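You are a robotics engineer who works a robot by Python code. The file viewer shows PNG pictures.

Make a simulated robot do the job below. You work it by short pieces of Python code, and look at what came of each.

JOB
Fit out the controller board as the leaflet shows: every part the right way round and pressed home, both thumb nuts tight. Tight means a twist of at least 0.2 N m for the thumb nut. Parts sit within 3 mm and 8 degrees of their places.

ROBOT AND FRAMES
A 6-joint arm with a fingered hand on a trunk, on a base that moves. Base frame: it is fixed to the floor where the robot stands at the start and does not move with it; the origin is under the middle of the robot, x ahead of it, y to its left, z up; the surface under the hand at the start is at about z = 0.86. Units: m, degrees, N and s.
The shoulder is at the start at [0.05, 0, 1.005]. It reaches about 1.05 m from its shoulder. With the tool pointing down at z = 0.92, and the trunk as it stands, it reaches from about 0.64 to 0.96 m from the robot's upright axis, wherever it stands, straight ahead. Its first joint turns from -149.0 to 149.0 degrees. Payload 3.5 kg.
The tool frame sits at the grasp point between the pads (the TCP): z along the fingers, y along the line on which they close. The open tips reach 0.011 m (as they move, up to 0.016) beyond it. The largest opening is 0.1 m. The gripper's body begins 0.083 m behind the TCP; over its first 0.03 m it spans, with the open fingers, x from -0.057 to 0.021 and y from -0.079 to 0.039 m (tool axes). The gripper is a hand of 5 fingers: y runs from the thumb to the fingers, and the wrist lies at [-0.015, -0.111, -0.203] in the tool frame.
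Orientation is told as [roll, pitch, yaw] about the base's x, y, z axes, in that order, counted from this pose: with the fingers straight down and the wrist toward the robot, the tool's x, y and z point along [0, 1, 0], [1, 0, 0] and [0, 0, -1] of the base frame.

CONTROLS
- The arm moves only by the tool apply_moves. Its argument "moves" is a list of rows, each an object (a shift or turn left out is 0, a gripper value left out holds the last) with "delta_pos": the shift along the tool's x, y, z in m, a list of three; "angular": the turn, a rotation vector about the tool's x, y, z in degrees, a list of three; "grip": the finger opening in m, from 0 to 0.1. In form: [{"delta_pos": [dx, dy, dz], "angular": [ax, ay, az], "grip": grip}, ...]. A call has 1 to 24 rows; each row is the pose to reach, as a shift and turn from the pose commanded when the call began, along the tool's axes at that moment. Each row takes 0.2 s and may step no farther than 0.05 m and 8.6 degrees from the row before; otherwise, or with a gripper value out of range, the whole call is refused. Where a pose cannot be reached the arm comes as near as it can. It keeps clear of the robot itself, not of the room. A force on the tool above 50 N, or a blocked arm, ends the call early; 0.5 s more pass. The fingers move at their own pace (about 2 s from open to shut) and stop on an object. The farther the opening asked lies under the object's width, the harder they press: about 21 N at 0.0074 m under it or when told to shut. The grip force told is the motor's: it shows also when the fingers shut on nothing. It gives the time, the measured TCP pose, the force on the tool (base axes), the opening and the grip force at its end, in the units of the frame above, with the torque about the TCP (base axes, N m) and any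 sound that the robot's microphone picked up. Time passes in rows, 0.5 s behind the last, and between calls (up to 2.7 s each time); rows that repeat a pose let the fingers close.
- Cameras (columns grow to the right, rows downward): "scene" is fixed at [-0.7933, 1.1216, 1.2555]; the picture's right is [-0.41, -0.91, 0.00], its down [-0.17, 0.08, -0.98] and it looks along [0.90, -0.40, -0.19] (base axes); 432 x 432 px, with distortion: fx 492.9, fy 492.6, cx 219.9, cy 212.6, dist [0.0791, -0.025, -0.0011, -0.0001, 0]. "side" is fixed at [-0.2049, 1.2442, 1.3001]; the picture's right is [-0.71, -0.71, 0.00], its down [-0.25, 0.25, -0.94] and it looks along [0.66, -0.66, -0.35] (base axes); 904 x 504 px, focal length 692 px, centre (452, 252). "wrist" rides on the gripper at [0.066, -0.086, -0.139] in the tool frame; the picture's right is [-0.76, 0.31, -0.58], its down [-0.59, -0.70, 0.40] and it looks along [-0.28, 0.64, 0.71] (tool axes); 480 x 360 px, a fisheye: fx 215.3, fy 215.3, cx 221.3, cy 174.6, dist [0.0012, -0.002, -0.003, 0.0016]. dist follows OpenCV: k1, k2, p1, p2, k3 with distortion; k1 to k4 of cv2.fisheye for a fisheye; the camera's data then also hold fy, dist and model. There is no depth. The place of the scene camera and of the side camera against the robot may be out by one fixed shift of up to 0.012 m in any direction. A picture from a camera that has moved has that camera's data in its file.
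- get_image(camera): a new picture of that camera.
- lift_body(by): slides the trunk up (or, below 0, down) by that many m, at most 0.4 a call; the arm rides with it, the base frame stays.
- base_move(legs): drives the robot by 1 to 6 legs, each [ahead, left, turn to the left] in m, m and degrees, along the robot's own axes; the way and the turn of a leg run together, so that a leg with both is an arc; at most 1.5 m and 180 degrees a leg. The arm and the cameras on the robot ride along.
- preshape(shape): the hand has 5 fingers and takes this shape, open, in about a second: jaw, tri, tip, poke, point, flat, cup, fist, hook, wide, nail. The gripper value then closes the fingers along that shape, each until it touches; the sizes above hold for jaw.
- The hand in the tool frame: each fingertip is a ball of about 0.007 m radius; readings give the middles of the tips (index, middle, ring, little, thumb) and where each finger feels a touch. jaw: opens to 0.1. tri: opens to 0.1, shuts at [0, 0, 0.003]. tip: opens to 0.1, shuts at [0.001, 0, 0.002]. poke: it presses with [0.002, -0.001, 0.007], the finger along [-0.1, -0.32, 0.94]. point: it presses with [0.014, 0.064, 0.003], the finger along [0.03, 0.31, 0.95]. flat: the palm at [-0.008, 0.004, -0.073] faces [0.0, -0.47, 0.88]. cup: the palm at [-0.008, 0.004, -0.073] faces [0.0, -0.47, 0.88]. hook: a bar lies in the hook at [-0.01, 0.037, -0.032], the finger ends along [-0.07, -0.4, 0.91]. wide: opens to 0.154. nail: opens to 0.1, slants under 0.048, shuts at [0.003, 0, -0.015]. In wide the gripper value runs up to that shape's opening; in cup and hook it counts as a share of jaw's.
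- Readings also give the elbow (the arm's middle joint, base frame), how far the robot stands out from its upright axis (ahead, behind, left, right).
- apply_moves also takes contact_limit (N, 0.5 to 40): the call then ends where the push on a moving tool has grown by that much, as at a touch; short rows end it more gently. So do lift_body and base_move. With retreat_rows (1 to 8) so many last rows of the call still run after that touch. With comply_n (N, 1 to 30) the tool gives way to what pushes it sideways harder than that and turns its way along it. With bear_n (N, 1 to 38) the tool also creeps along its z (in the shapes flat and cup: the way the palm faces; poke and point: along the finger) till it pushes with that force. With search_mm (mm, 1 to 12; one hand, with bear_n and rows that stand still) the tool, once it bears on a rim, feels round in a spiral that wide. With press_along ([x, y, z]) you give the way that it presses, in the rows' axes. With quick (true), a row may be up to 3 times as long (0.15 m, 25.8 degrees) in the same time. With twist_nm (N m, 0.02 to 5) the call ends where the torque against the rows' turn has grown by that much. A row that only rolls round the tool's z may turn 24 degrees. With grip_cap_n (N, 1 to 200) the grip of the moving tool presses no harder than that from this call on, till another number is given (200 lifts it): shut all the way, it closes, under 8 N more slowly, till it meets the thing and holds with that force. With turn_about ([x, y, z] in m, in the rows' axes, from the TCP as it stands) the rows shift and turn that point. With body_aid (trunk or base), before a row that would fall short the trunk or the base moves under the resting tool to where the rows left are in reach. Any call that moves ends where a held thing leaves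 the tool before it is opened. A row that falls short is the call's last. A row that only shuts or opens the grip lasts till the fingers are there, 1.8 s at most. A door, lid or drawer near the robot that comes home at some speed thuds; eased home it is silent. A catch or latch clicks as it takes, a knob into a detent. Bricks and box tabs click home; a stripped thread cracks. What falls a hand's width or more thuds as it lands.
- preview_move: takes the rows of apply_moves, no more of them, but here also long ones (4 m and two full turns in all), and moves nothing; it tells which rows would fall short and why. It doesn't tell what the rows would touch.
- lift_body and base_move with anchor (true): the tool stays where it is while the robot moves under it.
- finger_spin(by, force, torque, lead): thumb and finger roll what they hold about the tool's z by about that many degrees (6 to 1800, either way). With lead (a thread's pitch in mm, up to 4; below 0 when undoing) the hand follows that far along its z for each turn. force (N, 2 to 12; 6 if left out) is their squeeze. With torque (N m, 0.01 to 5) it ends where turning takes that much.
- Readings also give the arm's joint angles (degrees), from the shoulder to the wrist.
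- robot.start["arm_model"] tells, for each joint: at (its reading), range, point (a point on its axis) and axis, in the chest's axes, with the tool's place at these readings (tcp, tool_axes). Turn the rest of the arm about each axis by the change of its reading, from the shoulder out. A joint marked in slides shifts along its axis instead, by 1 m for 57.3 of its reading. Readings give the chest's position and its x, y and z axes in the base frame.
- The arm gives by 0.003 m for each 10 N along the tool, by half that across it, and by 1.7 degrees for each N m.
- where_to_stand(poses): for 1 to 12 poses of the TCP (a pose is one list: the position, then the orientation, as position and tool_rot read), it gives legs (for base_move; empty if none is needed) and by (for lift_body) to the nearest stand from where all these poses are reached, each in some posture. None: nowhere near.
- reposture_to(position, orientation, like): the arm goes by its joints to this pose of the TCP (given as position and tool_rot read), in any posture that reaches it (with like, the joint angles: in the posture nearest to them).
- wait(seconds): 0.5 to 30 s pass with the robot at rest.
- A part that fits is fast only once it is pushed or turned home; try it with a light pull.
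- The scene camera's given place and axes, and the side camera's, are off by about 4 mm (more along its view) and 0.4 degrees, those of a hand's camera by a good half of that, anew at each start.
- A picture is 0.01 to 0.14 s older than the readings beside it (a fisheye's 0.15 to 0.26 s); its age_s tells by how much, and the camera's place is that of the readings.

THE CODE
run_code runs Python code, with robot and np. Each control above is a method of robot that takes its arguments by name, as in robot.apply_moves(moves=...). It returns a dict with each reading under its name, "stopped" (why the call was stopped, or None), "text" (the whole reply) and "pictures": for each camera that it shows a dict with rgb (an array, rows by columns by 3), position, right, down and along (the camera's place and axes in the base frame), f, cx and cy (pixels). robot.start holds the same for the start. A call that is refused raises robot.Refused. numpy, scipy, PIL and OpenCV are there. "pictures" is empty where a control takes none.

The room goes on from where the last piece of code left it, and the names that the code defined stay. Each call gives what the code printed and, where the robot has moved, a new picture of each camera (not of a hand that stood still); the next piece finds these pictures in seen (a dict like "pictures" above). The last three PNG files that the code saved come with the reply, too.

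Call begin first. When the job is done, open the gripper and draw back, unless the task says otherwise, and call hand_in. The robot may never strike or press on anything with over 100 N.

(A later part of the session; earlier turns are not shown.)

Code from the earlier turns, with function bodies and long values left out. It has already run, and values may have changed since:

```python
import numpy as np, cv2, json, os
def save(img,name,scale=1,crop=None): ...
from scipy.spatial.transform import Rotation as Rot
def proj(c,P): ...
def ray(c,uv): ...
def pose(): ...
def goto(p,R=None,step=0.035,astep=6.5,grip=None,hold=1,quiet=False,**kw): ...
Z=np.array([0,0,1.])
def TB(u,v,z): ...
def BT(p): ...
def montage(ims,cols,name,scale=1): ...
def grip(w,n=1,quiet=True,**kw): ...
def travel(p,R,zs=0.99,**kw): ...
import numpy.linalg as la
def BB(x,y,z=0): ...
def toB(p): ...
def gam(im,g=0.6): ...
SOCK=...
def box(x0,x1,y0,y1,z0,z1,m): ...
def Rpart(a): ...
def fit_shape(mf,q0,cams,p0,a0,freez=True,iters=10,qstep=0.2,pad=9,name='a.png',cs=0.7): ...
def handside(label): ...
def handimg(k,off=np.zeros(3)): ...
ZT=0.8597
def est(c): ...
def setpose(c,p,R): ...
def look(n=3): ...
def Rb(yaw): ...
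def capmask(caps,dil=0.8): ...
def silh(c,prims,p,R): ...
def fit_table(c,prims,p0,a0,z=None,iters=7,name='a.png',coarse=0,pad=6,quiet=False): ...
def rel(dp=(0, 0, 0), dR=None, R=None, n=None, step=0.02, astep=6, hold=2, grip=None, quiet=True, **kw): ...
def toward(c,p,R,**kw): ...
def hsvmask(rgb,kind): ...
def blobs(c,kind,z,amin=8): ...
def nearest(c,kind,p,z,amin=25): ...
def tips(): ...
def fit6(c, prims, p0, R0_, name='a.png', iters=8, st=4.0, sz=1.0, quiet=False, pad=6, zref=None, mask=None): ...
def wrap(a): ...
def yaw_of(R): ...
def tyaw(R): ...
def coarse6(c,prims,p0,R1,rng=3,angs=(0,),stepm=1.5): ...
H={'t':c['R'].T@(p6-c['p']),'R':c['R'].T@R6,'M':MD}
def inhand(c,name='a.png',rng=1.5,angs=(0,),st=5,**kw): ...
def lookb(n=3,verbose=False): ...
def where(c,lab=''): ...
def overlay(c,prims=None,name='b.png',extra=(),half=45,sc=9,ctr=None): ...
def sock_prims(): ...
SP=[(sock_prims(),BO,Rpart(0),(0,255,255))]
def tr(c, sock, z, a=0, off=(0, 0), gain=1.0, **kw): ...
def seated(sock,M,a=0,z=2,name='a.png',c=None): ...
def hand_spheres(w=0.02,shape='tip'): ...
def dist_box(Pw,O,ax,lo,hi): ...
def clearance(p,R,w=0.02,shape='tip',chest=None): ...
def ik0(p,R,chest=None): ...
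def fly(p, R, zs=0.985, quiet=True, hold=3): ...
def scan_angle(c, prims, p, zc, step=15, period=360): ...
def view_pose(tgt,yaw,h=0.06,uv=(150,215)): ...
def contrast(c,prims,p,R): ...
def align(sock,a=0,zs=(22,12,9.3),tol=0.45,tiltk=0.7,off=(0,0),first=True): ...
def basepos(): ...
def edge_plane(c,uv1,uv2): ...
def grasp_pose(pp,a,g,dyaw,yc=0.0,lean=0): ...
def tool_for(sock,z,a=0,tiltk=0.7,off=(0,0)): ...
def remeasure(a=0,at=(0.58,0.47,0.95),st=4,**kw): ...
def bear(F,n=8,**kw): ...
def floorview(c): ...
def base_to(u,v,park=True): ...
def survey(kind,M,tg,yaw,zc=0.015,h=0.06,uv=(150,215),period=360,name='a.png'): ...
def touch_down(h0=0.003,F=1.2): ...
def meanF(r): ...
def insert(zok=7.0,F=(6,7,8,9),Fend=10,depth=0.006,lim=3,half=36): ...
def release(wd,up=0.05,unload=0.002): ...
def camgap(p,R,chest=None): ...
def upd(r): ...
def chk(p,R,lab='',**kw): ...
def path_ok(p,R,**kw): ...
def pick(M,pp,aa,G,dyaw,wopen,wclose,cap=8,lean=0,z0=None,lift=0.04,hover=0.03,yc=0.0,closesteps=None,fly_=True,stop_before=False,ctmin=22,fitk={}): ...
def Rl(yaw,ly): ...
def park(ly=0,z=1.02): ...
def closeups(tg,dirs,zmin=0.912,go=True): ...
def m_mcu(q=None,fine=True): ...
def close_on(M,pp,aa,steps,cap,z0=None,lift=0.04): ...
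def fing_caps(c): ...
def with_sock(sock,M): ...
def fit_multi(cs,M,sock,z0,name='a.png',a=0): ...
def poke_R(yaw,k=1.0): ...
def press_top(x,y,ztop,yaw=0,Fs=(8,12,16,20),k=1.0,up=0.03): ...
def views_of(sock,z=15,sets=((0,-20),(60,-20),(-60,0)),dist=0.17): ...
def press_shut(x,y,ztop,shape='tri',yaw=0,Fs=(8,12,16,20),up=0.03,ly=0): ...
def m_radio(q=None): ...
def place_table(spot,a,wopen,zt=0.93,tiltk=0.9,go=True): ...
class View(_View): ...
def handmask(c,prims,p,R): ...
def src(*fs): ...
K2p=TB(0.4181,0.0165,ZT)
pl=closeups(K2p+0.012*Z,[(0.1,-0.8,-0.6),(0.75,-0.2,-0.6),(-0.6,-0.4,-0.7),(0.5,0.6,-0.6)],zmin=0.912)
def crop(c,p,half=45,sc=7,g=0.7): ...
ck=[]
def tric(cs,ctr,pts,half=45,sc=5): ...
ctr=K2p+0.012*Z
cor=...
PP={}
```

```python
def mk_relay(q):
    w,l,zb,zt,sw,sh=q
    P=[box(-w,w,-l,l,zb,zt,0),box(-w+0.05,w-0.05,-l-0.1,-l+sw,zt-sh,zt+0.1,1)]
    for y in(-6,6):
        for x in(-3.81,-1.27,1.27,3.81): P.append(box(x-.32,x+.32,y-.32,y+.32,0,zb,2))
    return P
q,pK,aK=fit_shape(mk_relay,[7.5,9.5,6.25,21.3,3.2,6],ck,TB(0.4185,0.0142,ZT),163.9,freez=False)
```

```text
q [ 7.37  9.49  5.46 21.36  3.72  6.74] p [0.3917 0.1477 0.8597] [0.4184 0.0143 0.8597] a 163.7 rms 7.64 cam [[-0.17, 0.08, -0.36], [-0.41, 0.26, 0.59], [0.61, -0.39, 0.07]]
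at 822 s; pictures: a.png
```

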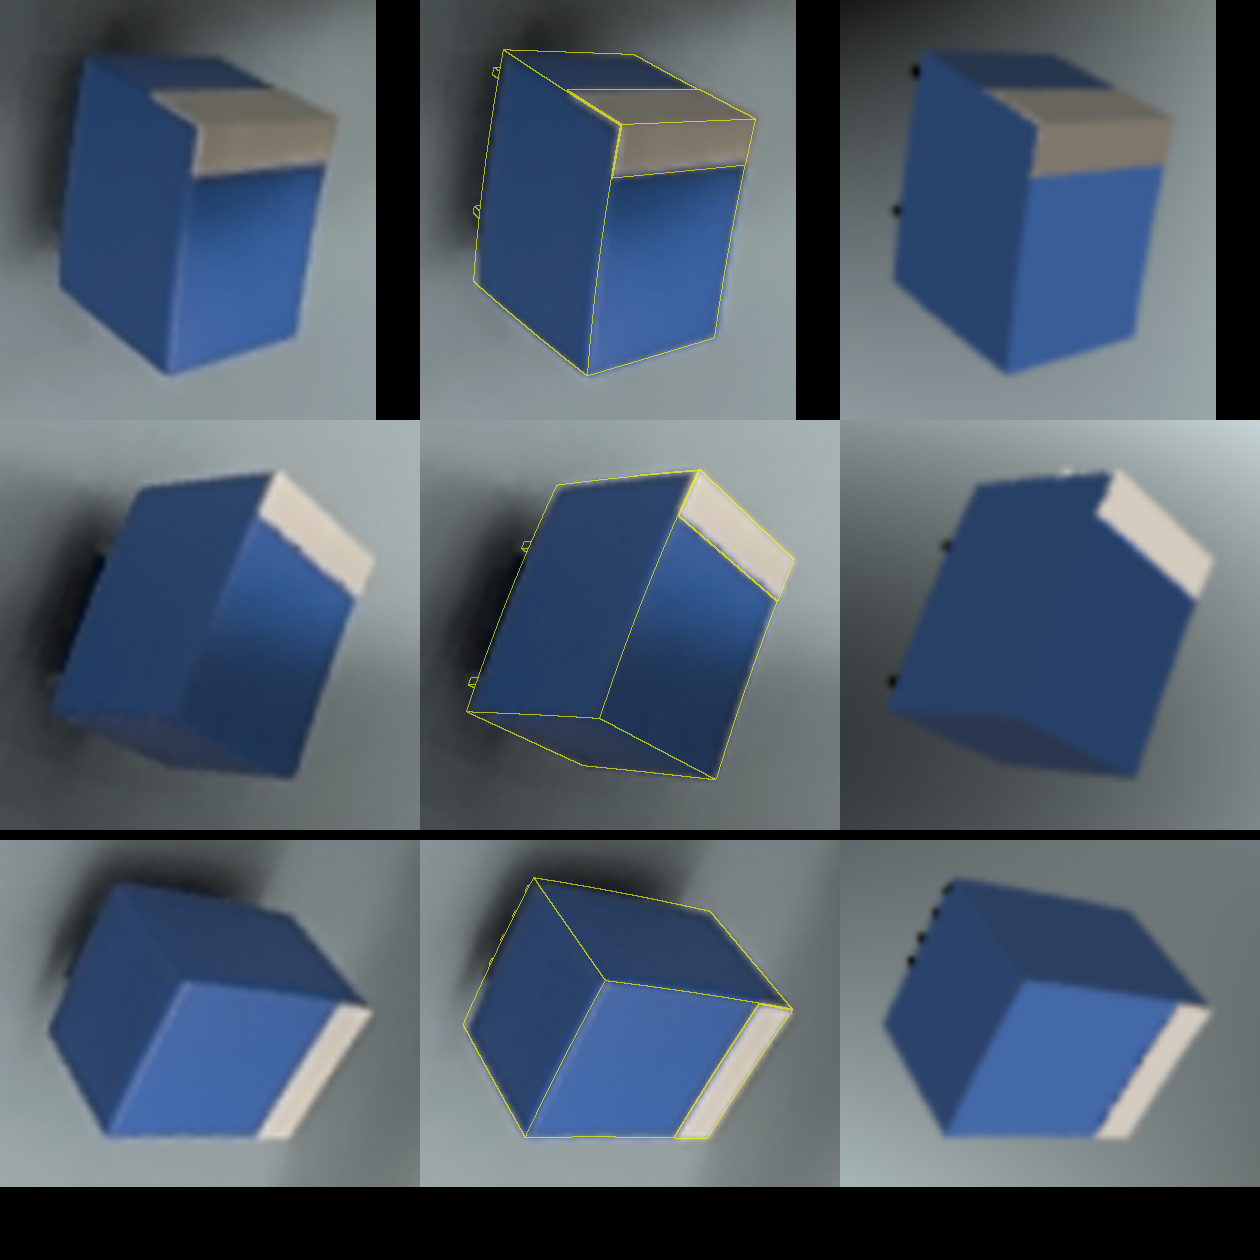

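```python
MK=mk_relay([7.45,9.5,6.25,21.3,3.7,6.7])
GK=(0,0,15)
for dy in(-90,90):
    pg,Rg=grasp_pose(pK,aK,GK,dy,lean=(0,-15));chk(pg,Rg,'pick %d'%dy,shape='tip',w=0.03)
    for s in('K1','K2'):
        pg,Rg=grasp_pose(BB(*SOCK[s],2),0,GK,dy,lean=(0,-15));chk(pg,Rg,'  place '+s,shape='tip',w=0.024)
pg,Rg=grasp_pose(BB(*SOCK['K1'],2),0,GK,0,lean=(0,-15));chk(pg,Rg,'  place K1 yaw0',shape='tip',w=0.028)
pg,Rg=grasp_pose(BB(*SOCK['K1'],2),0,GK,0,lean=(0,0));chk(pg,Rg,'  place K1 yaw0',shape='tip',w=0.028)
```

```text
pick -90 tcp [0.419 0.014 0.878] yaw 74 q [  12.   84.    0.   -2.   38.  -71. -101.] margin -19 {'leaf': 0.262, 'wall': 0.496, 'stud': 0.1646} camgap 0.096
  place K1 tcp [0.5   0.232 0.9  ] yaw -90 q [ -29.   88.    0.   13.  -29. -116.  106.] margin -1 {'leaf': 0.153, 'wall': 0.328, 'stud': 0.0276} camgap 0.11
  place K2 tcp [0.501 0.196 0.9  ] yaw -90 q [ -26.   88.    0.   12.  -30. -114.  104.] margin 1 {'leaf': 0.152, 'wall': 0.327, 'stud': 0.0264} camgap 0.11
pick 90 tcp [0.418 0.014 0.878] yaw -106 q [ -10.   85.    0.    6.  -30. -112.  106.] margin 3 {'leaf': 0.188, 'wall': 0.39, 'stud': 0.1037} camgap 0.11
  place K1 tcp [0.501 0.232 0.9  ] yaw 90 q [-12.  87.   0.   4.  36. -70. -92.] margin 43 {'leaf': 0.207, 'wall': 0.42, 'stud': 0.0351} camgap 0.096
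  place K2 tcp [0.501 0.196 0.9  ] yaw 90 q [ -8.  87.   0.   4.  37. -72. -95.] margin 40 {'leaf': 0.206, 'wall': 0.419, 'stud': 0.0233} camgap 0.094
  place K1 yaw0 tcp [0.501 0.232 0.9  ] yaw 0 q [-29.  87.   0.   3. -32. -62.  32.] margin 31 {'leaf': 0.192, 'wall': 0.411, 'stud': 0.0275} camgap 0.11
  place K1 yaw0 tcp [0.501 0.231 0.9  ] yaw 0 q [-24.  88.   0.   2. -17. -54.  28.] margin 18 {'leaf': 0.191, 'wall': 0.411, 'stud': 0.014} camgap 0.11
at 822 s; pictures: none, as the robot has not moved
```

```python
travel(TB(0.55,0.02,1.03),Rb(0),zs=0.99,quiet=True)
base_to(-0.135,0.11,park=False)
upd(robot.preshape(shape='tip'));grip(0.03,1,grip_cap_n=8)
pg,Rg=grasp_pose(pK,aK,GK,90,lean=(0,-15));chk(pg,Rg,'pick',shape='tip',w=0.03);chk(pg+0.1*Z,Rg,'pick up',shape='tip',w=0.03)
pg,Rg=grasp_pose(BB(*SOCK['K2'],2),0,GK,90,lean=(0,-15));chk(pg,Rg,'place',shape='tip',w=0.024);chk(pg+0.09*Z,Rg,'place',shape='tip',w=0.024)
```

```text
base (array([-0.1361,  0.1051]), 18.1) tcp [0.548  0.1077 1.0303]
pick tcp [0.418 0.014 0.878] yaw -106 q [  -2.   85.    0.    5.  -33. -108.   98.] margin 7 {'leaf': 0.188, 'wall': 0.39, 'stud': 0.1037} camgap 0.11
pick up tcp [0.418 0.014 0.978] yaw -106 q [  -2.   95.    0.    5.  -35. -116.   92.] margin -1 {'leaf': 0.238, 'wall': 0.39, 'stud': 0.1718} camgap 0.11
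place tcp [0.501 0.196 0.9  ] yaw 90 q [   1.   87.    0.    4.   39.  -77. -103.] margin 38 {'leaf': 0.206, 'wall': 0.419, 'stud': 0.0233} camgap 0.092
place tcp [0.501 0.196 0.99 ] yaw 90 q [  1.  97.   0.   4.  38. -85. -97.] margin 30 {'leaf': 0.24, 'wall': 0.419, 'stud': 0.0624} camgap 0.081
at 832 s; pictures: scene, wrist, side
```

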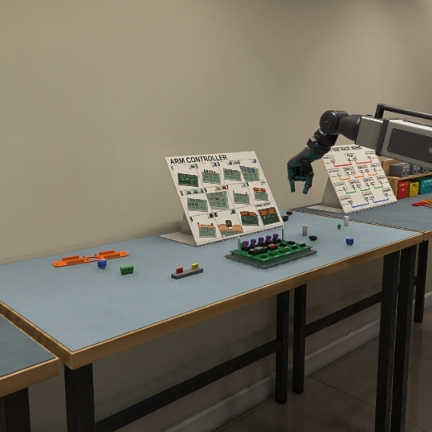

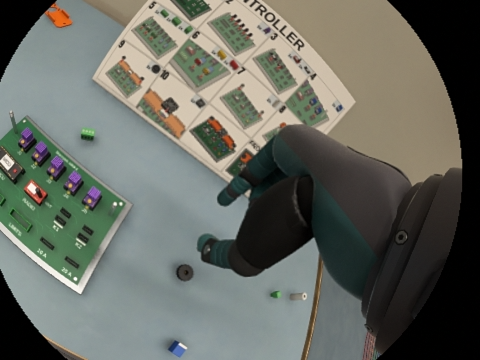

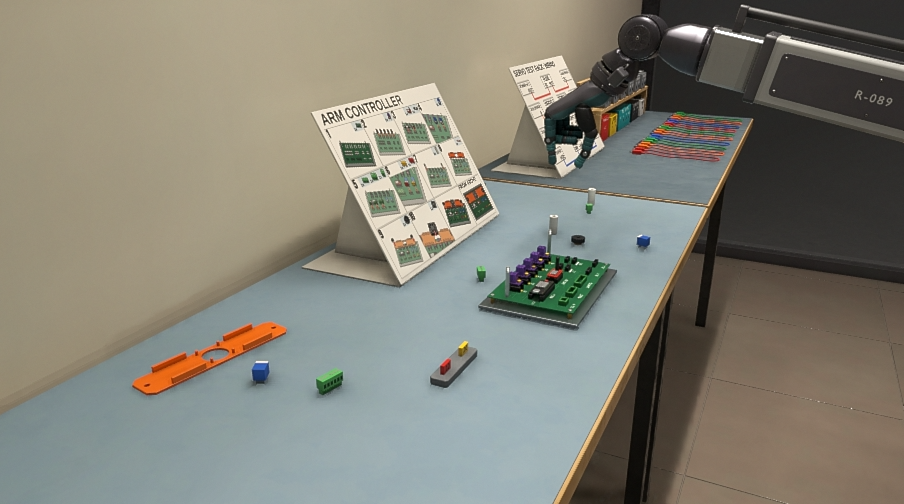

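```python
pg,Rg=grasp_pose(pK,aK,GK,90,lean=(0,-15))
fly(pg+0.07*Z,Rl(-85,-15),zs=0.99)
chk(pg+0.045*Z,Rg,'hover',shape='tip',w=0.03);r=goto(pg+0.045*Z,Rg,hold=3,quiet=True)
pp,aa=pick(MK,pK,aK,GK,90,0.028,0.007,cap=8,lean=(0,-15),fly_=False,stop_before=True);tips()
```

```text
hover tcp [0.418 0.014 0.923] yaw -106 q [  -2.   90.    0.    5.  -34. -112.   95.] margin 3 {'leaf': 0.21, 'wall': 0.39, 'stud': 0.1302} camgap 0.11
 hover 0 [0.4183 0.0146 0.8597] 163.7 contrast 80
 hover 1 [0.4196 0.0154 0.8597] 163.5 contrast 79
 hover 2 [0.4194 0.016  0.8597] 164.7 contrast 52
  err [-0.3 -0.2 -0.6] 1.4
  w 0.0302 F 0.0 idx [ 0.2 21.3  3.6] mid [ -9.  -12.4 -32.1] th [  0.2 -21.6   2.6] touch None
at 842 s; pictures: scene, wrist, side, a.png
```

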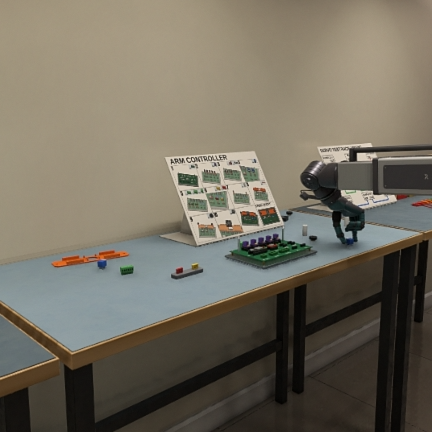

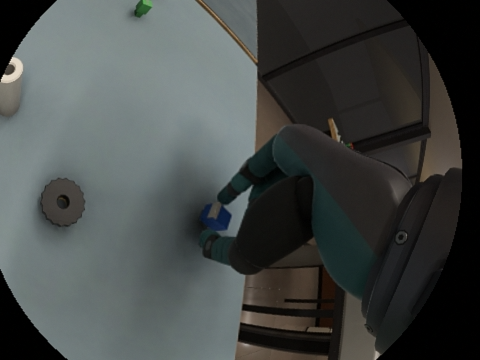

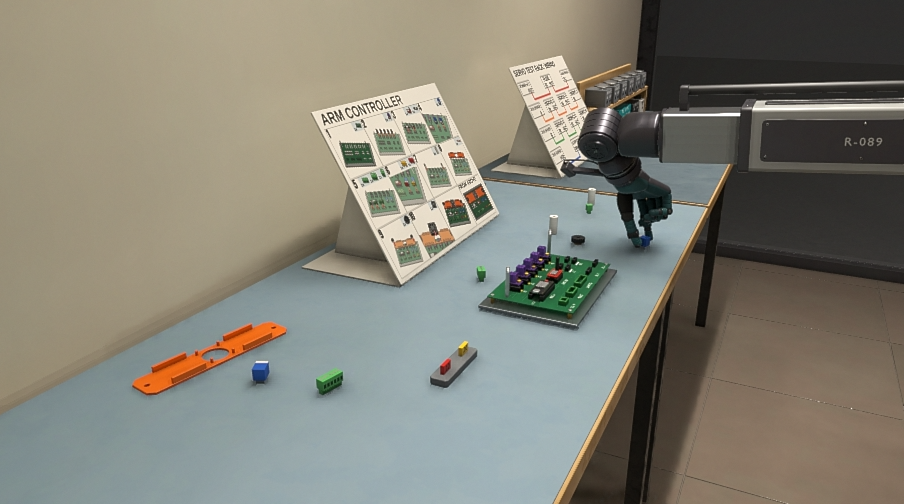

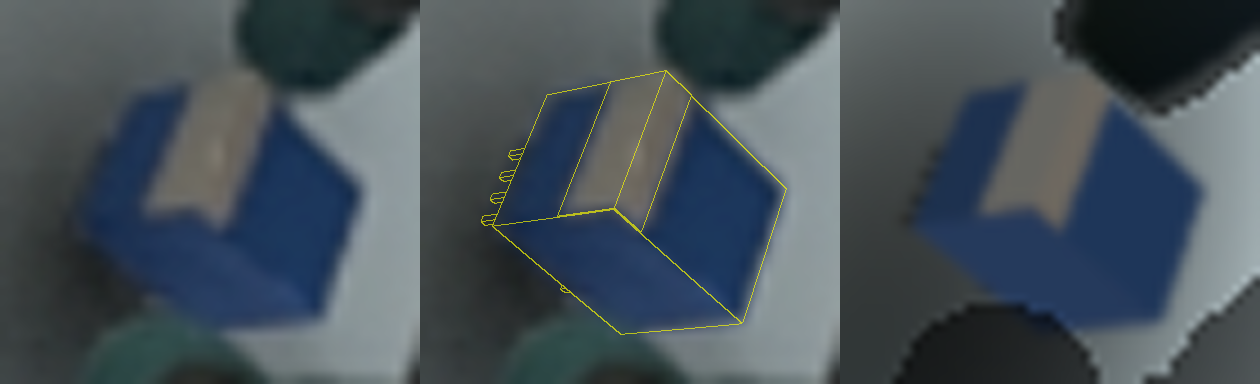

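```python
c=close_on(MK,pp,aa,[0.015,0.007],8,lift=0.035)
```

```text
w 0.0199 F 7.8 idx [ 1.2 11.9  3.1] mid [ -8.6 -14.6 -49. ] th [  0.6 -12.9   2.4] touch [[1.0, 8.2, 2.9], None, None, None, [0.6, -8.1, 2.2]]
fit6 in tool [ 5.2  0.  17.9] axis in tool deg [-17.    2.4] a 165.0 rel yaw 88.3 rms 3.4 sd [0.1  0.11 0.08 0.42 0.33 0.37]
  w 0.0199 F 8.2 idx [ 1.2 11.9  3.1] mid [ -8.6 -14.6 -49. ] th [  0.6 -12.9   2.4] touch [[1.0, 7.6, 2.7], None, None, None, [0.6, -7.0, 2.1]]
fit6 in tool [ 4.4  0.5 18.2] axis in tool deg [-15.4   1.8] a 164.2 rel yaw 89.1 rms 3.9 sd [0.1  0.11 0.09 0.45 0.29 0.38]
at 847 s; pictures: scene, wrist, side, b.png, c.png
```

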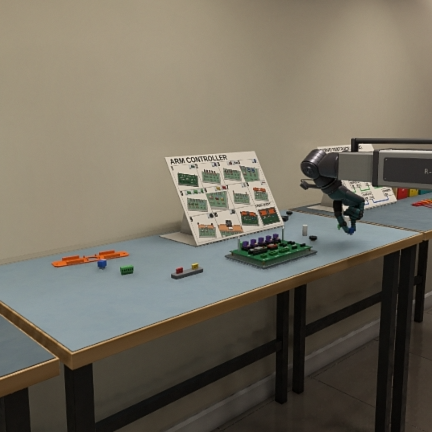

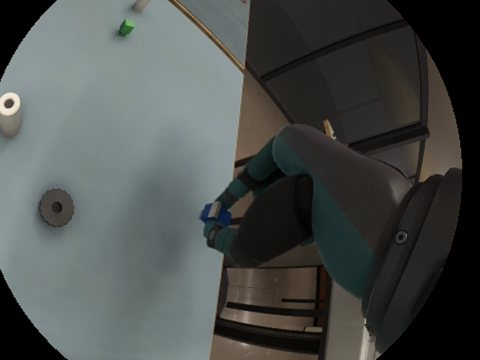

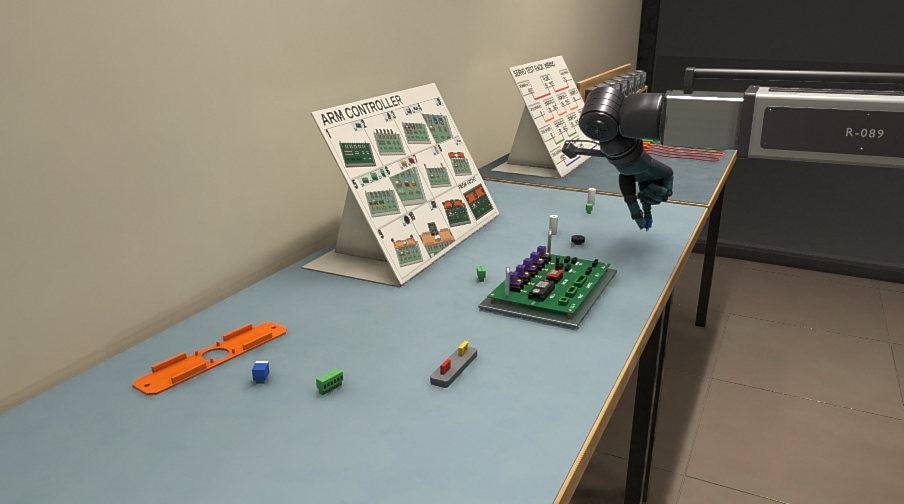

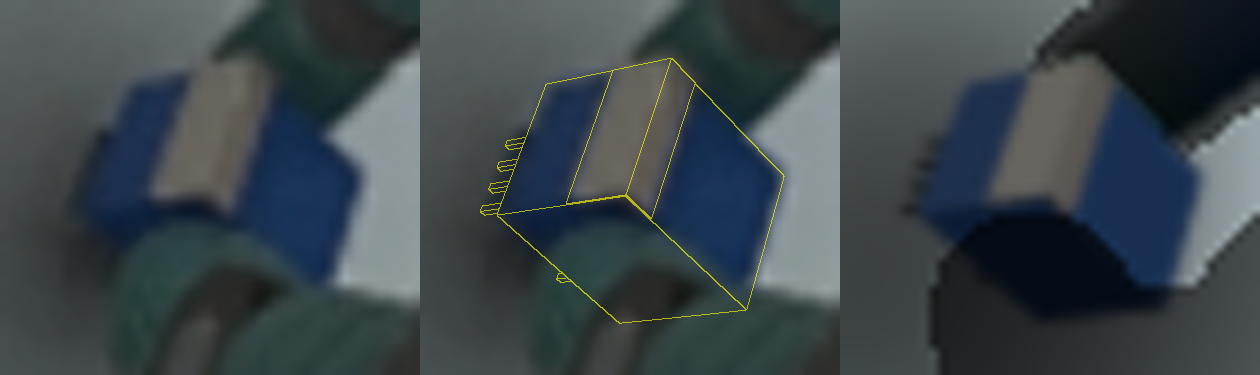

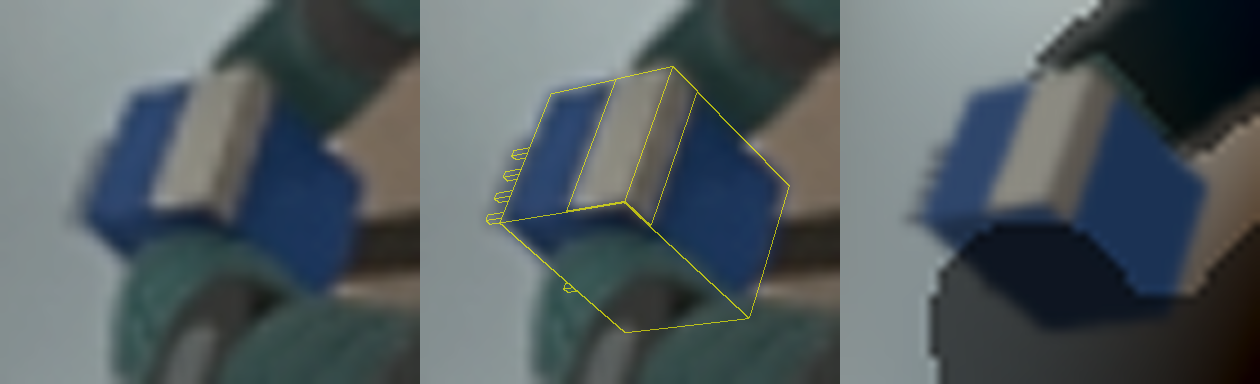

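```python
p,R=pose();goto(p+0.03*Z,Rl(-80,-15),quiet=True)
fly(TB(0.56,0.03,0.985),Rl(0,-15),zs=0.985)
pt,Rt=tool_for('K2',60,0,0.9);chk(pt,Rt,shape='tip',w=0.015)
fly(TB(0.50,0.08,0.965),Rt,zs=0.975);tips();c=look(6);inhand(c,rng=1.5,st=4)
c=align('K2',tiltk=0.9,zs=(28,13,9.6));overlay(c,extra=SP,half=36)
```

```text
tcp [0.5   0.195 0.959] yaw 89 q [  2.  93.   0.   4.  40. -81. -99.] margin 34 {'leaf': 0.227, 'wall': 0.421, 'stud': 0.0404} camgap 0.086
  w 0.0191 F 8.2 idx [ 1.7 11.6  3.9] mid [ -8.6 -14.6 -49. ] th [  1.2 -14.1   1.3] touch [[0.6, 7.0, 3.1], None, None, None, [0.4, -8.8, 1.6]]
fit6 in tool [ 5.9 -0.1 17.9] axis in tool deg [-18.    0.9] a 1.3 rel yaw 88.1 rms 5.3 sd [0.1  0.14 0.1  0.53 0.37 0.43]
 part at [83.37 -5.66 27.5 ] a -0.4 tilt [-0.6  0.2]
 part at [81.39 -3.65 12.64] a 0.1 tilt [0.2 0.3]
 part at [82.87 -3.79  9.91] a 0.1 tilt [0.2 0.3]
 part at [81.92 -3.81  9.58] a 0.1 tilt [0.1 0.2]
at 864 s; pictures: scene, wrist, side, a.png, b.png
```

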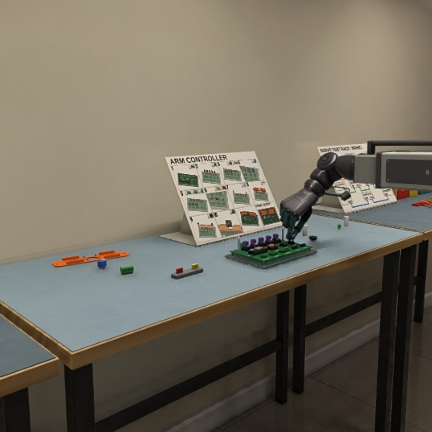

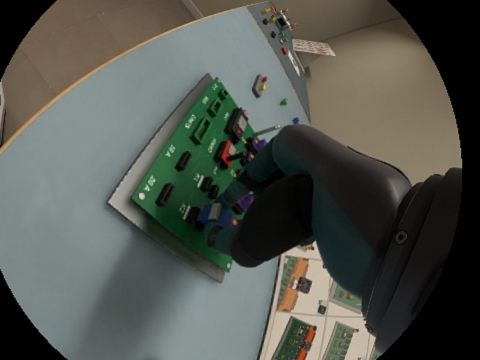

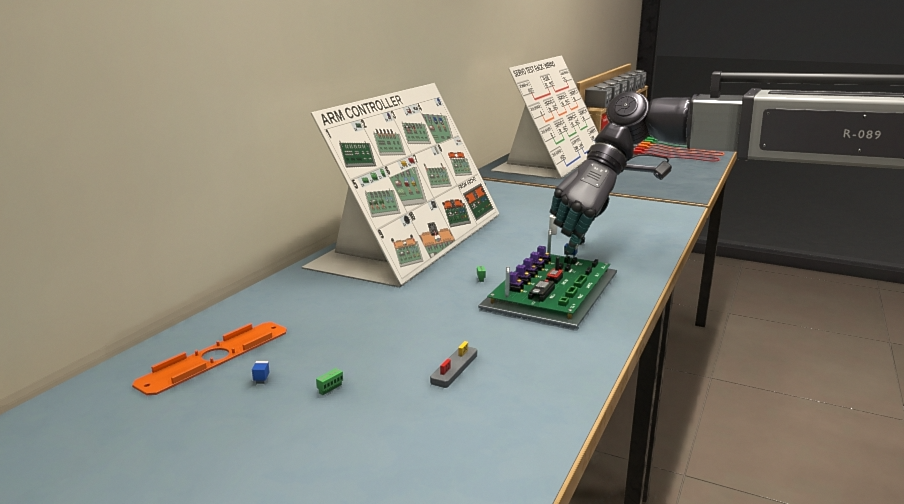

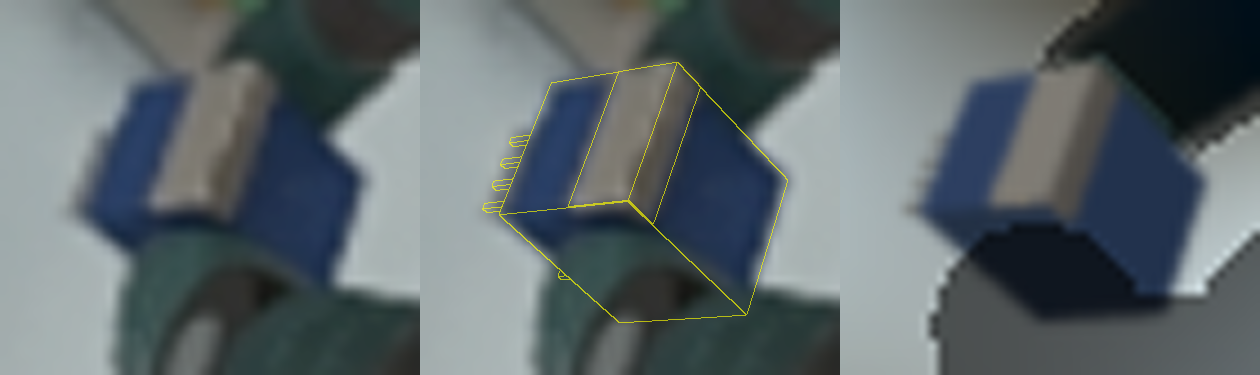

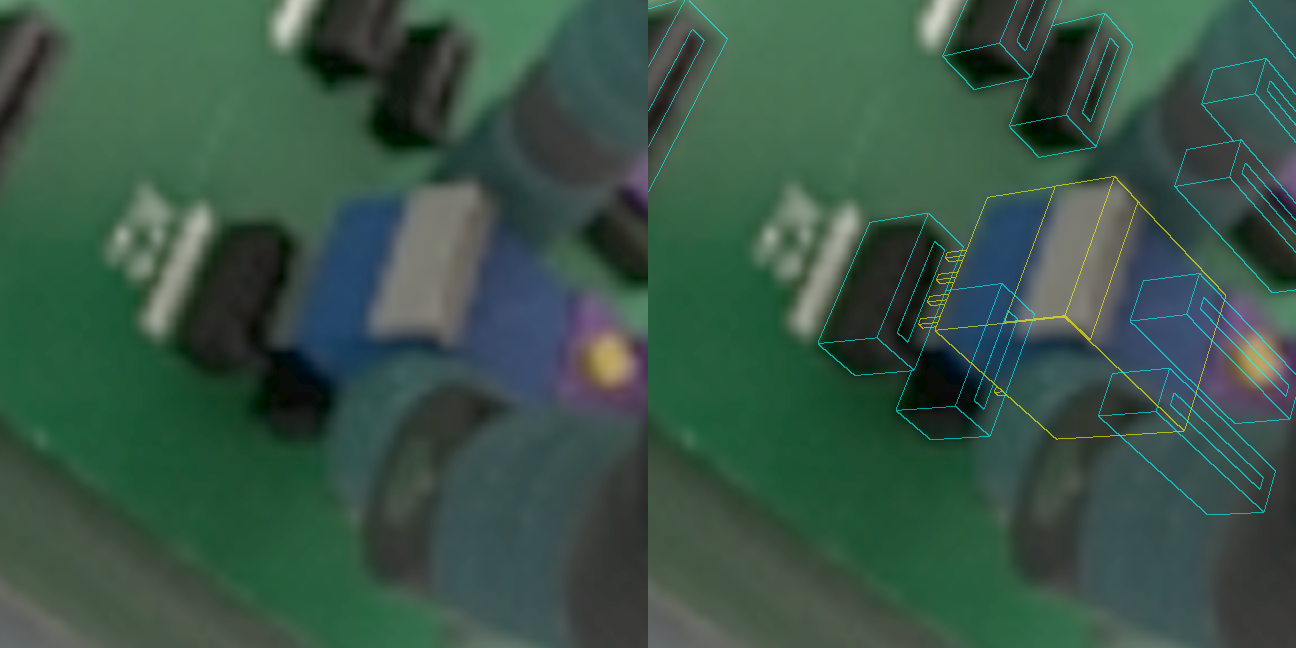

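```python
tips();c=lookb(6);inhand(c,rng=1.5,st=4);where(c)
```

```text
w 0.01 F 8.1 idx [ 0.8 11.8  4.2] mid [ -8.6 -14.6 -49. ] th [  0.1 -14.3   2.6] touch [[0.3, 7.1, 3.4], None, None, None, [-0.4, -8.1, 3.8]]
fit6 in tool [ 5.3 -0.5 18.2] axis in tool deg [-19.4   3. ] a 2.7 rel yaw 85.6 rms 5.4 sd [0.22 0.29 0.13 0.91 0.76 0.93]
 part at [82.38 -3.15  9.57] a 2.7 tilt [-1.9  1.8]
at 864 s; pictures: a.png
```

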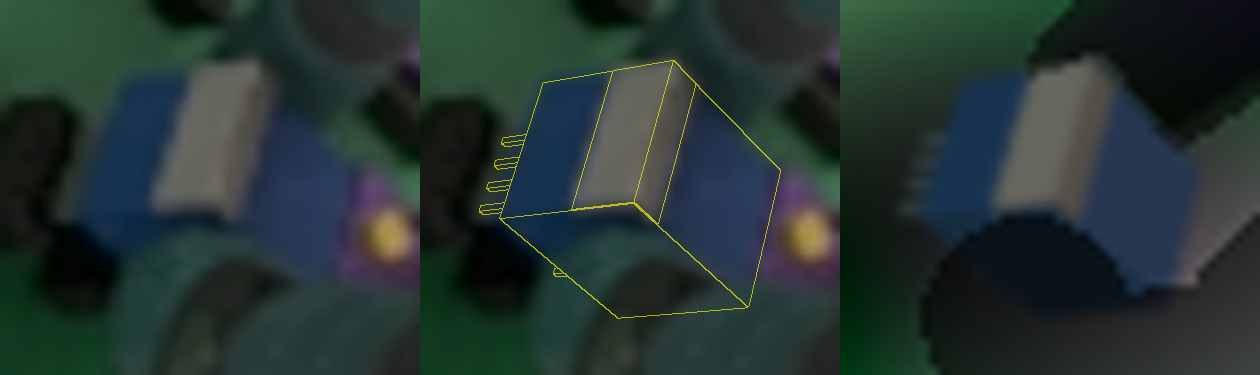

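```python
def setH(t,axis,relyaw):
    # t in mm, axis (deg, part z in tool x,y), yaw of tool minus yaw of part
    z=np.array([np.radians(axis[0]),np.radians(axis[1]),0]);z[2]=-np.sqrt(1-z@z)
    R0=Rb(relyaw).T@Rpart(0);z0=R0[:,2];ax=np.cross(z0,z);s=la.norm(ax)
    Rr=Rot.from_rotvec(ax/s*np.arctan2(s,z0@z)).as_matrix() if s>1e-9 else np.eye(3)
    H['R']=Rr@R0;H['t']=np.array(t)/1000
setH([5.3,-0.3,18.1],(-17.3,1.8),88.2);c=lookb();where(c)
ok=insert(F=(5,6,7));print(ok);tips()
```

```text
part at [82.14 -3.19  9.61] a -0.2 tilt [-0.8 -0.5]
time_s=865.5 position=[0.4109, 0.3462, 0.907] tool_rot=[-18.1, -1.1, 107.1] wrist_force=[-0.8, 0.3, -0.6] ft_torque=[-0.01, 0.06, 0.01] width=0.0101 grasp_force=8.5 joint angles=[1.6, 87.5, 0.0, 3.1, 40.1, -74.4, -103.6] STOPPED:stopped in row 5: the force on the tool changed by as much as was asked; the commanded pose now lies on the row's line, as far along as the tool got | touch: [[0.0005, 0.0069, 0.003], -, -, -, [0.0002, -0.0079, 0.0025]] | joints allow a turn about the tool's z of: [20.0, -90.0] | stopped in row 5: the force on the tool changed by as much as was asked; the commanded pose now lies on the row's line, as far along as the tool got
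after touch part at [82.07 -3.82  7.86] a -0.2 tilt [-0.8 -0.5]
NOT IN
False
  w 0.0101 F 8.5 idx [ 0.8 11.8  4.2] mid [ -8.6 -14.6 -49. ] th [  0.3 -14.6   2.4] touch [[0.5, 6.9, 3.0], None, None, None, [0.2, -7.9, 2.5]]
at 865 s; pictures: scene, wrist, side, b.png
```

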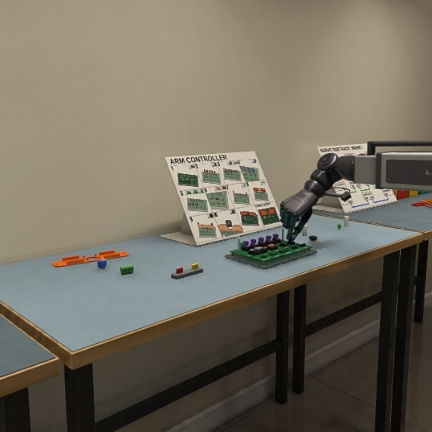

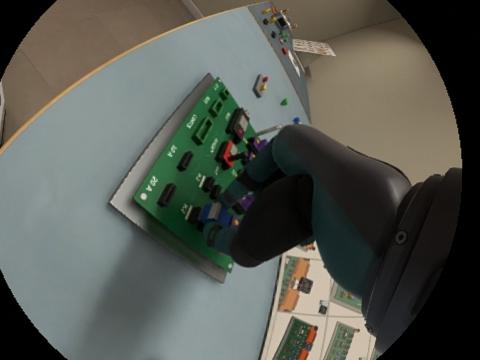

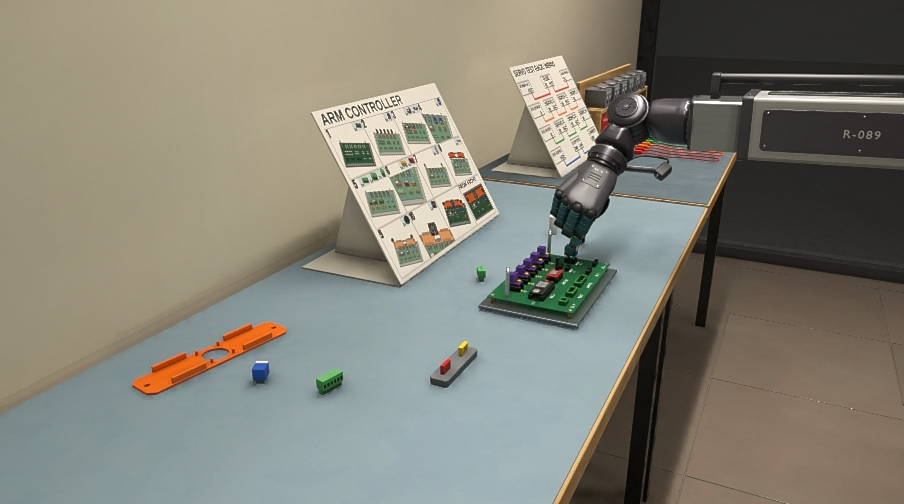

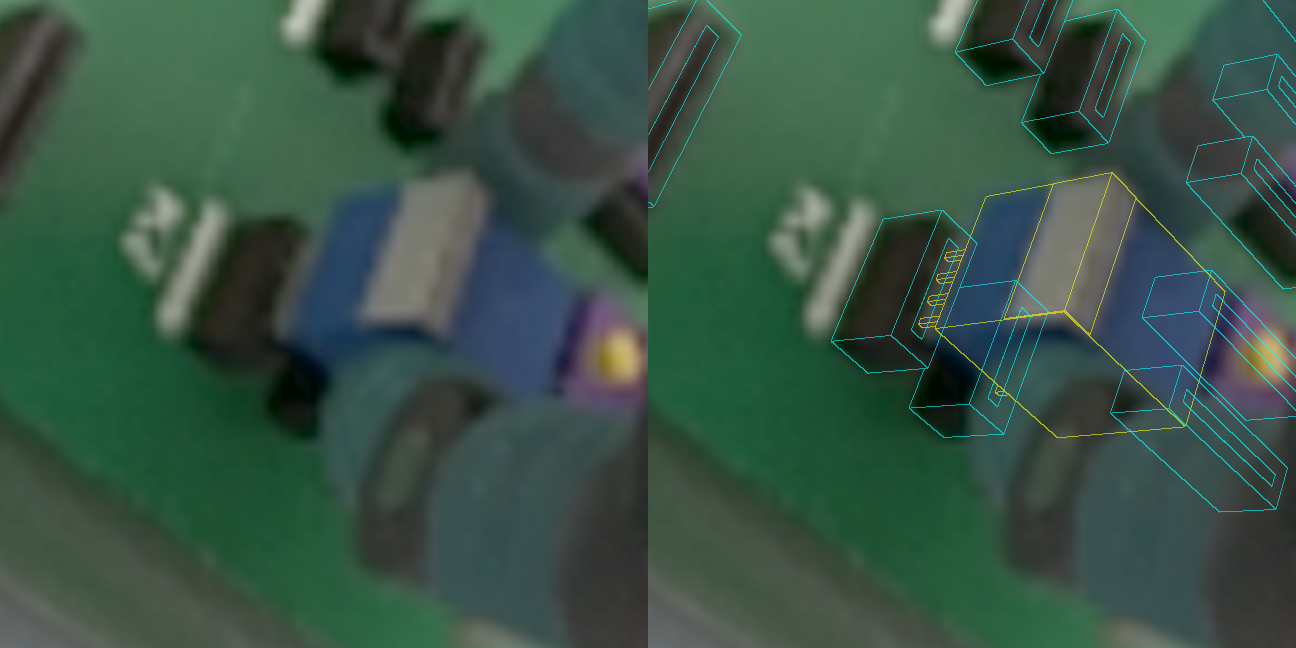

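```python
r=bear(3,10);c=lookb();where(c);r=upd(robot.wait(seconds=0.8));print(BT(meanF(r)).round(2))
r=bear(4.5,10);c=lookb();where(c);r=upd(robot.wait(seconds=0.8));print(BT(meanF(r)).round(2));tips()
overlay(c,extra=SP,half=36)
```

```text
time_s=867.6 position=[0.4112, 0.3463, 0.9065] tool_rot=[-18.1, -1.1, 107.1] wrist_force=[-1.1, -1.8, 2.6] ft_torque=[-0.02, -0.01, -0.05] width=0.0109 grasp_force=8.3 joint angles=[1.5, 87.4, 0.0, 3.1, 40.1, -74.3, -103.6] | mean force: [-1.13, -0.69, 2.72] | touch: [[0.0015, 0.0071, 0.0029], -, -, -, [0.0001, -0.0079, 0.0026]] | joints allow a turn about the tool's z of: [20.0, -90.0]
 part at [81.98 -3.48  7.39] a -0.2 tilt [-0.8 -0.5]
[-1.1  -0.9   2.54]
time_s=870.6 position=[0.4109, 0.3457, 0.9054] tool_rot=[-18.2, -1.0, 107.1] wrist_force=[-0.6, -1.6, 4.6] ft_torque=[-0.05, -0.04, -0.02] width=0.0111 grasp_force=8.0 joint angles=[1.6, 87.4, 0.0, 3.1, 40.1, -74.3, -103.6] | mean force: [-0.54, -1.62, 3.96] | touch: [[0.001, 0.0084, 0.003], -, -, -, [0.0006, -0.0081, 0.002]] | joints allow a turn about the tool's z of: [20.0, -90.0]
 part at [82.14 -3.43  6.86] a -0.2 tilt [-0.7 -0.5]
[-1.13 -1.38  4.53]
  w 0.0111 F 8.1 idx [ 0.8 11.8  4.2] mid [ -8.6 -14.6 -49. ] th [ -0.1 -13.3   0.8] touch [[1.3, 8.4, 3.0], None, None, None, [0.5, -7.4, 2.7]]
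at 871 s; pictures: scene, wrist, side, b.png
```

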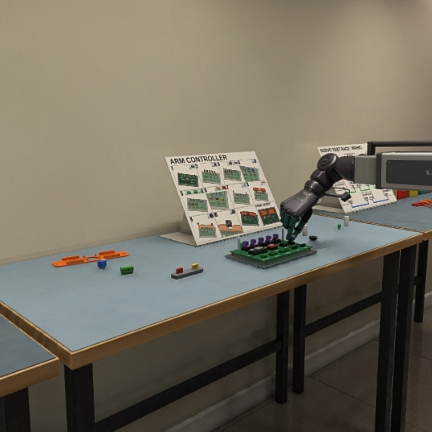

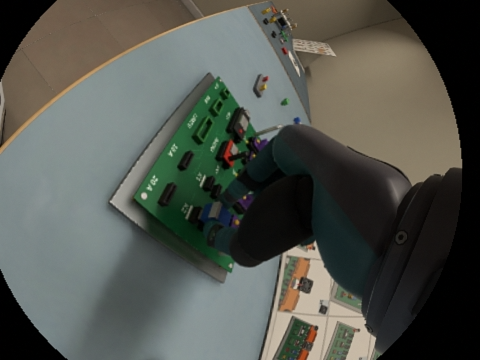

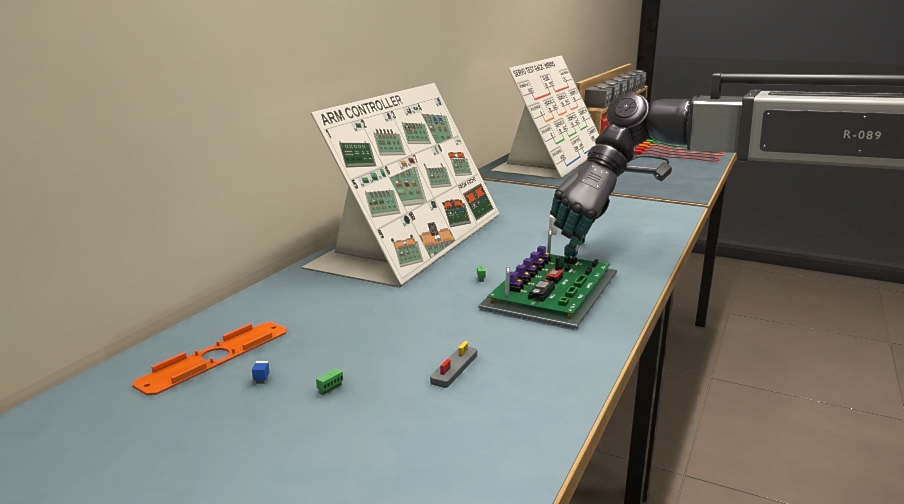

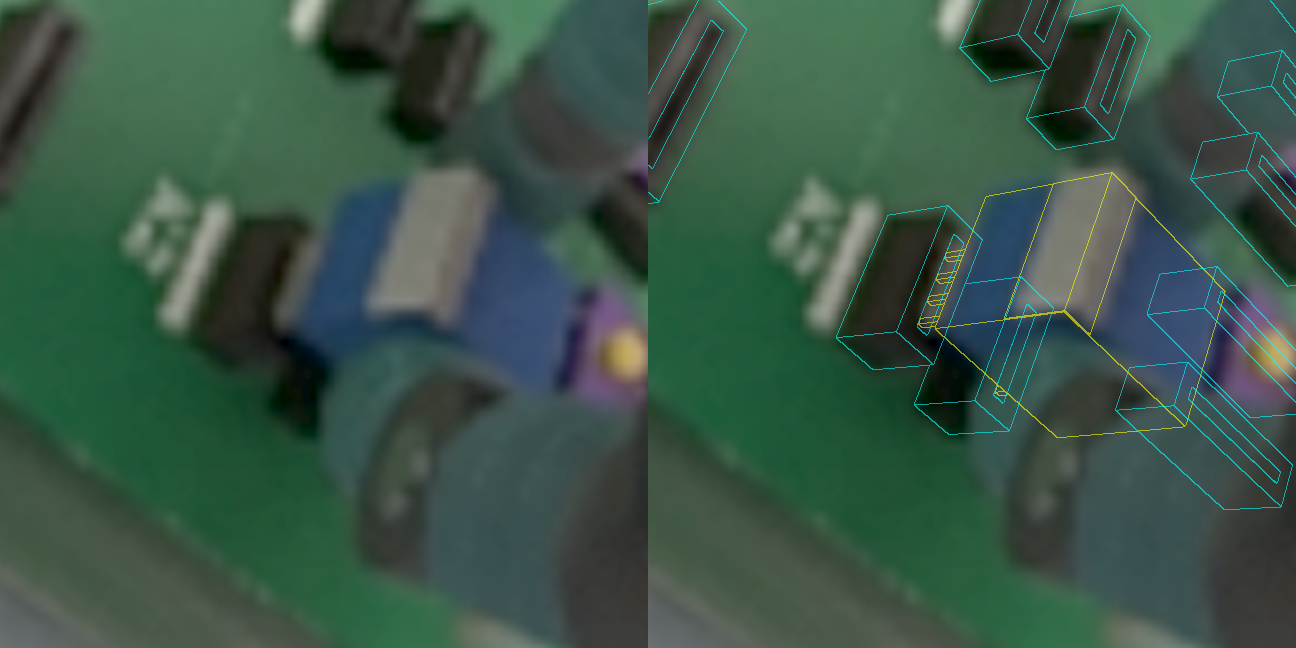

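```python
def follow(F,n=3,g=0.0004,mx=0.001):
    for k in range(n):
        r=upd(robot.wait(seconds=0.8));fl=meanF(r)*[1,1,0];print('  force',BT(meanF(r)).round(1))
        if la.norm(fl)>0.7:
            r=rel(fl/la.norm(fl)*min(mx,g*la.norm(fl)),hold=2)
            if 'heard' in r['text']: return True
        R=pose()[1];r=upd(robot.apply_moves(moves=[{}]*8,bear_n=F,press_along=(R.T@-Z).tolist()));c=lookb();where(c)
        if 'heard' in r['text']: return True
    return False
print(follow(4.5,3));tips();c=lookb();overlay(c,extra=SP,half=36)
```

```text
force [-1.  -1.3  4.2]
 part at [82.8  -3.93  6.87] a -0.3 tilt [-0.7 -0.5]
  force [ 0.1 -0.4  4.6]
 part at [82.81 -3.94  6.82] a -0.3 tilt [-0.7 -0.5]
  force [-0.1 -0.6  4.4]
 part at [82.7  -3.81  6.79] a -0.3 tilt [-0.7 -0.5]
False
  w 0.0112 F 8.1 idx [-0.2 13.2  2.8] mid [ -8.6 -14.6 -49. ] th [ -0.1 -13.3   0.8] touch [[1.0, 7.6, 3.2], None, None, None, [0.8, -6.8, 1.8]]
at 880 s; pictures: scene, wrist, side, b.png
```

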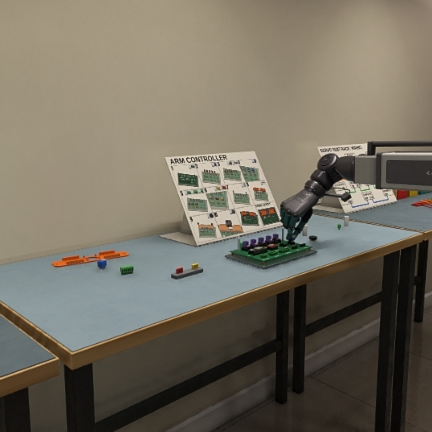

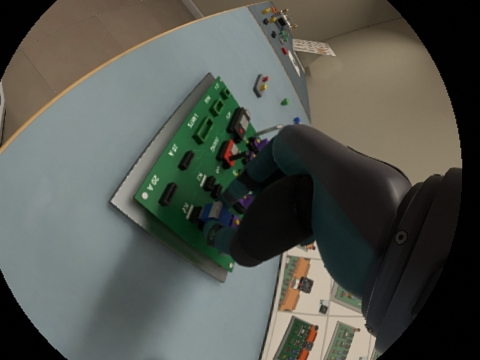

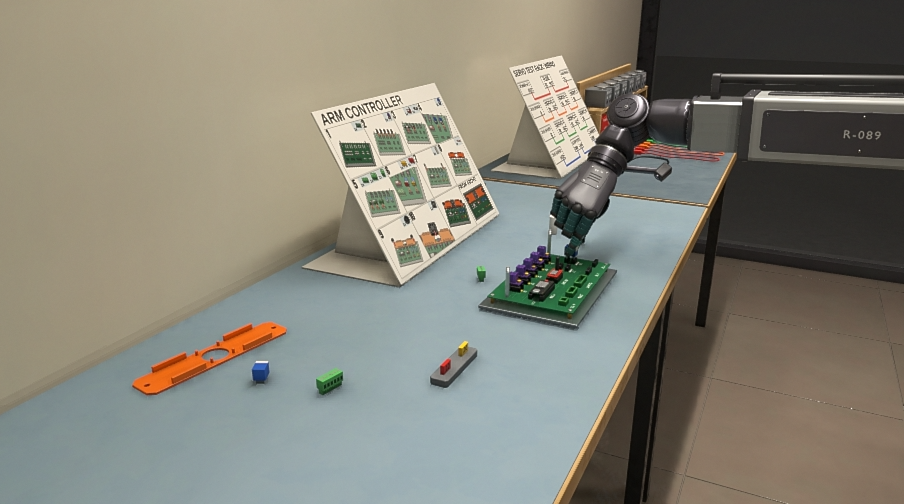

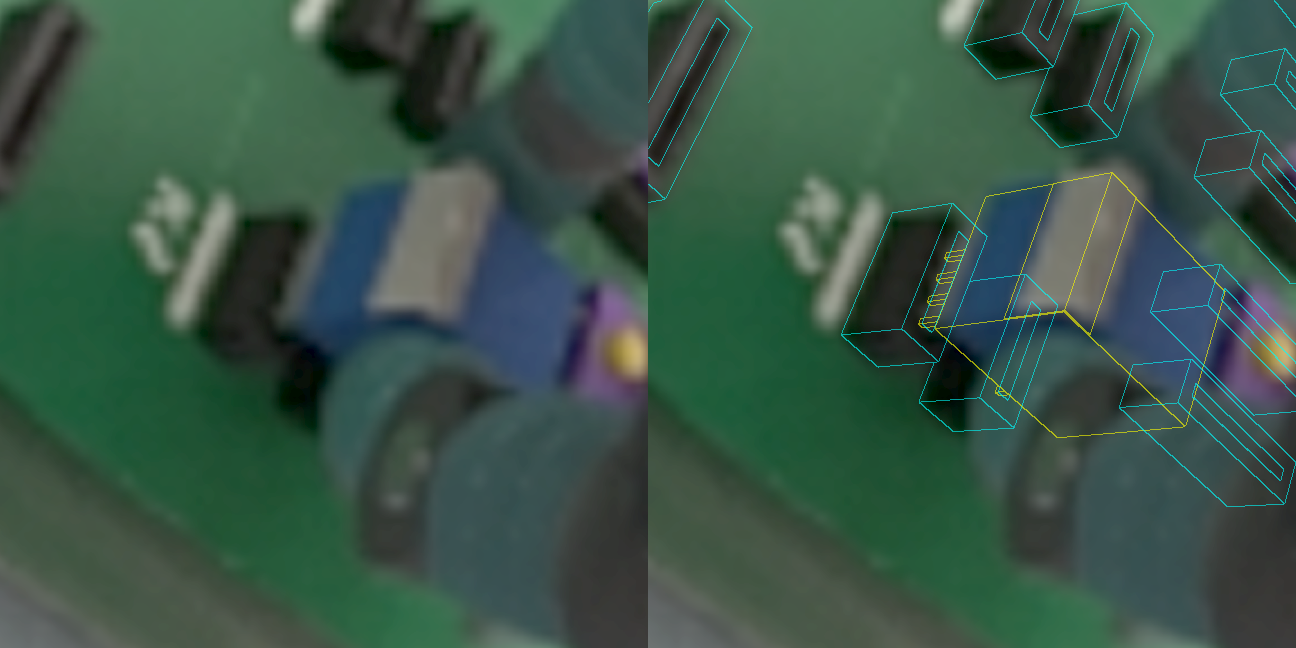

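```python
c=lookb(10);q=fit_multi([c],MK,'K2',7.5)
save(crop(c,BB(82,-4,10),half=30,sc=16,g=0.5),'b.png') if False else montage([crop(c,BB(82,-4,10),half=30,sc=16,g=0.5)],1,'b.png')
print('cam in board',toB(c['position']).round(0))
```

```text
K2 offset [-1.04  0.5 ] z 6.84 rot [-0.7  0.8  1. ] rms 3.9 sd [0.18 0.21 0.25 0.6  0.52 0.63]
cam in board [ 168. -114.  132.]
at 880 s; pictures: a.png, b.png
```

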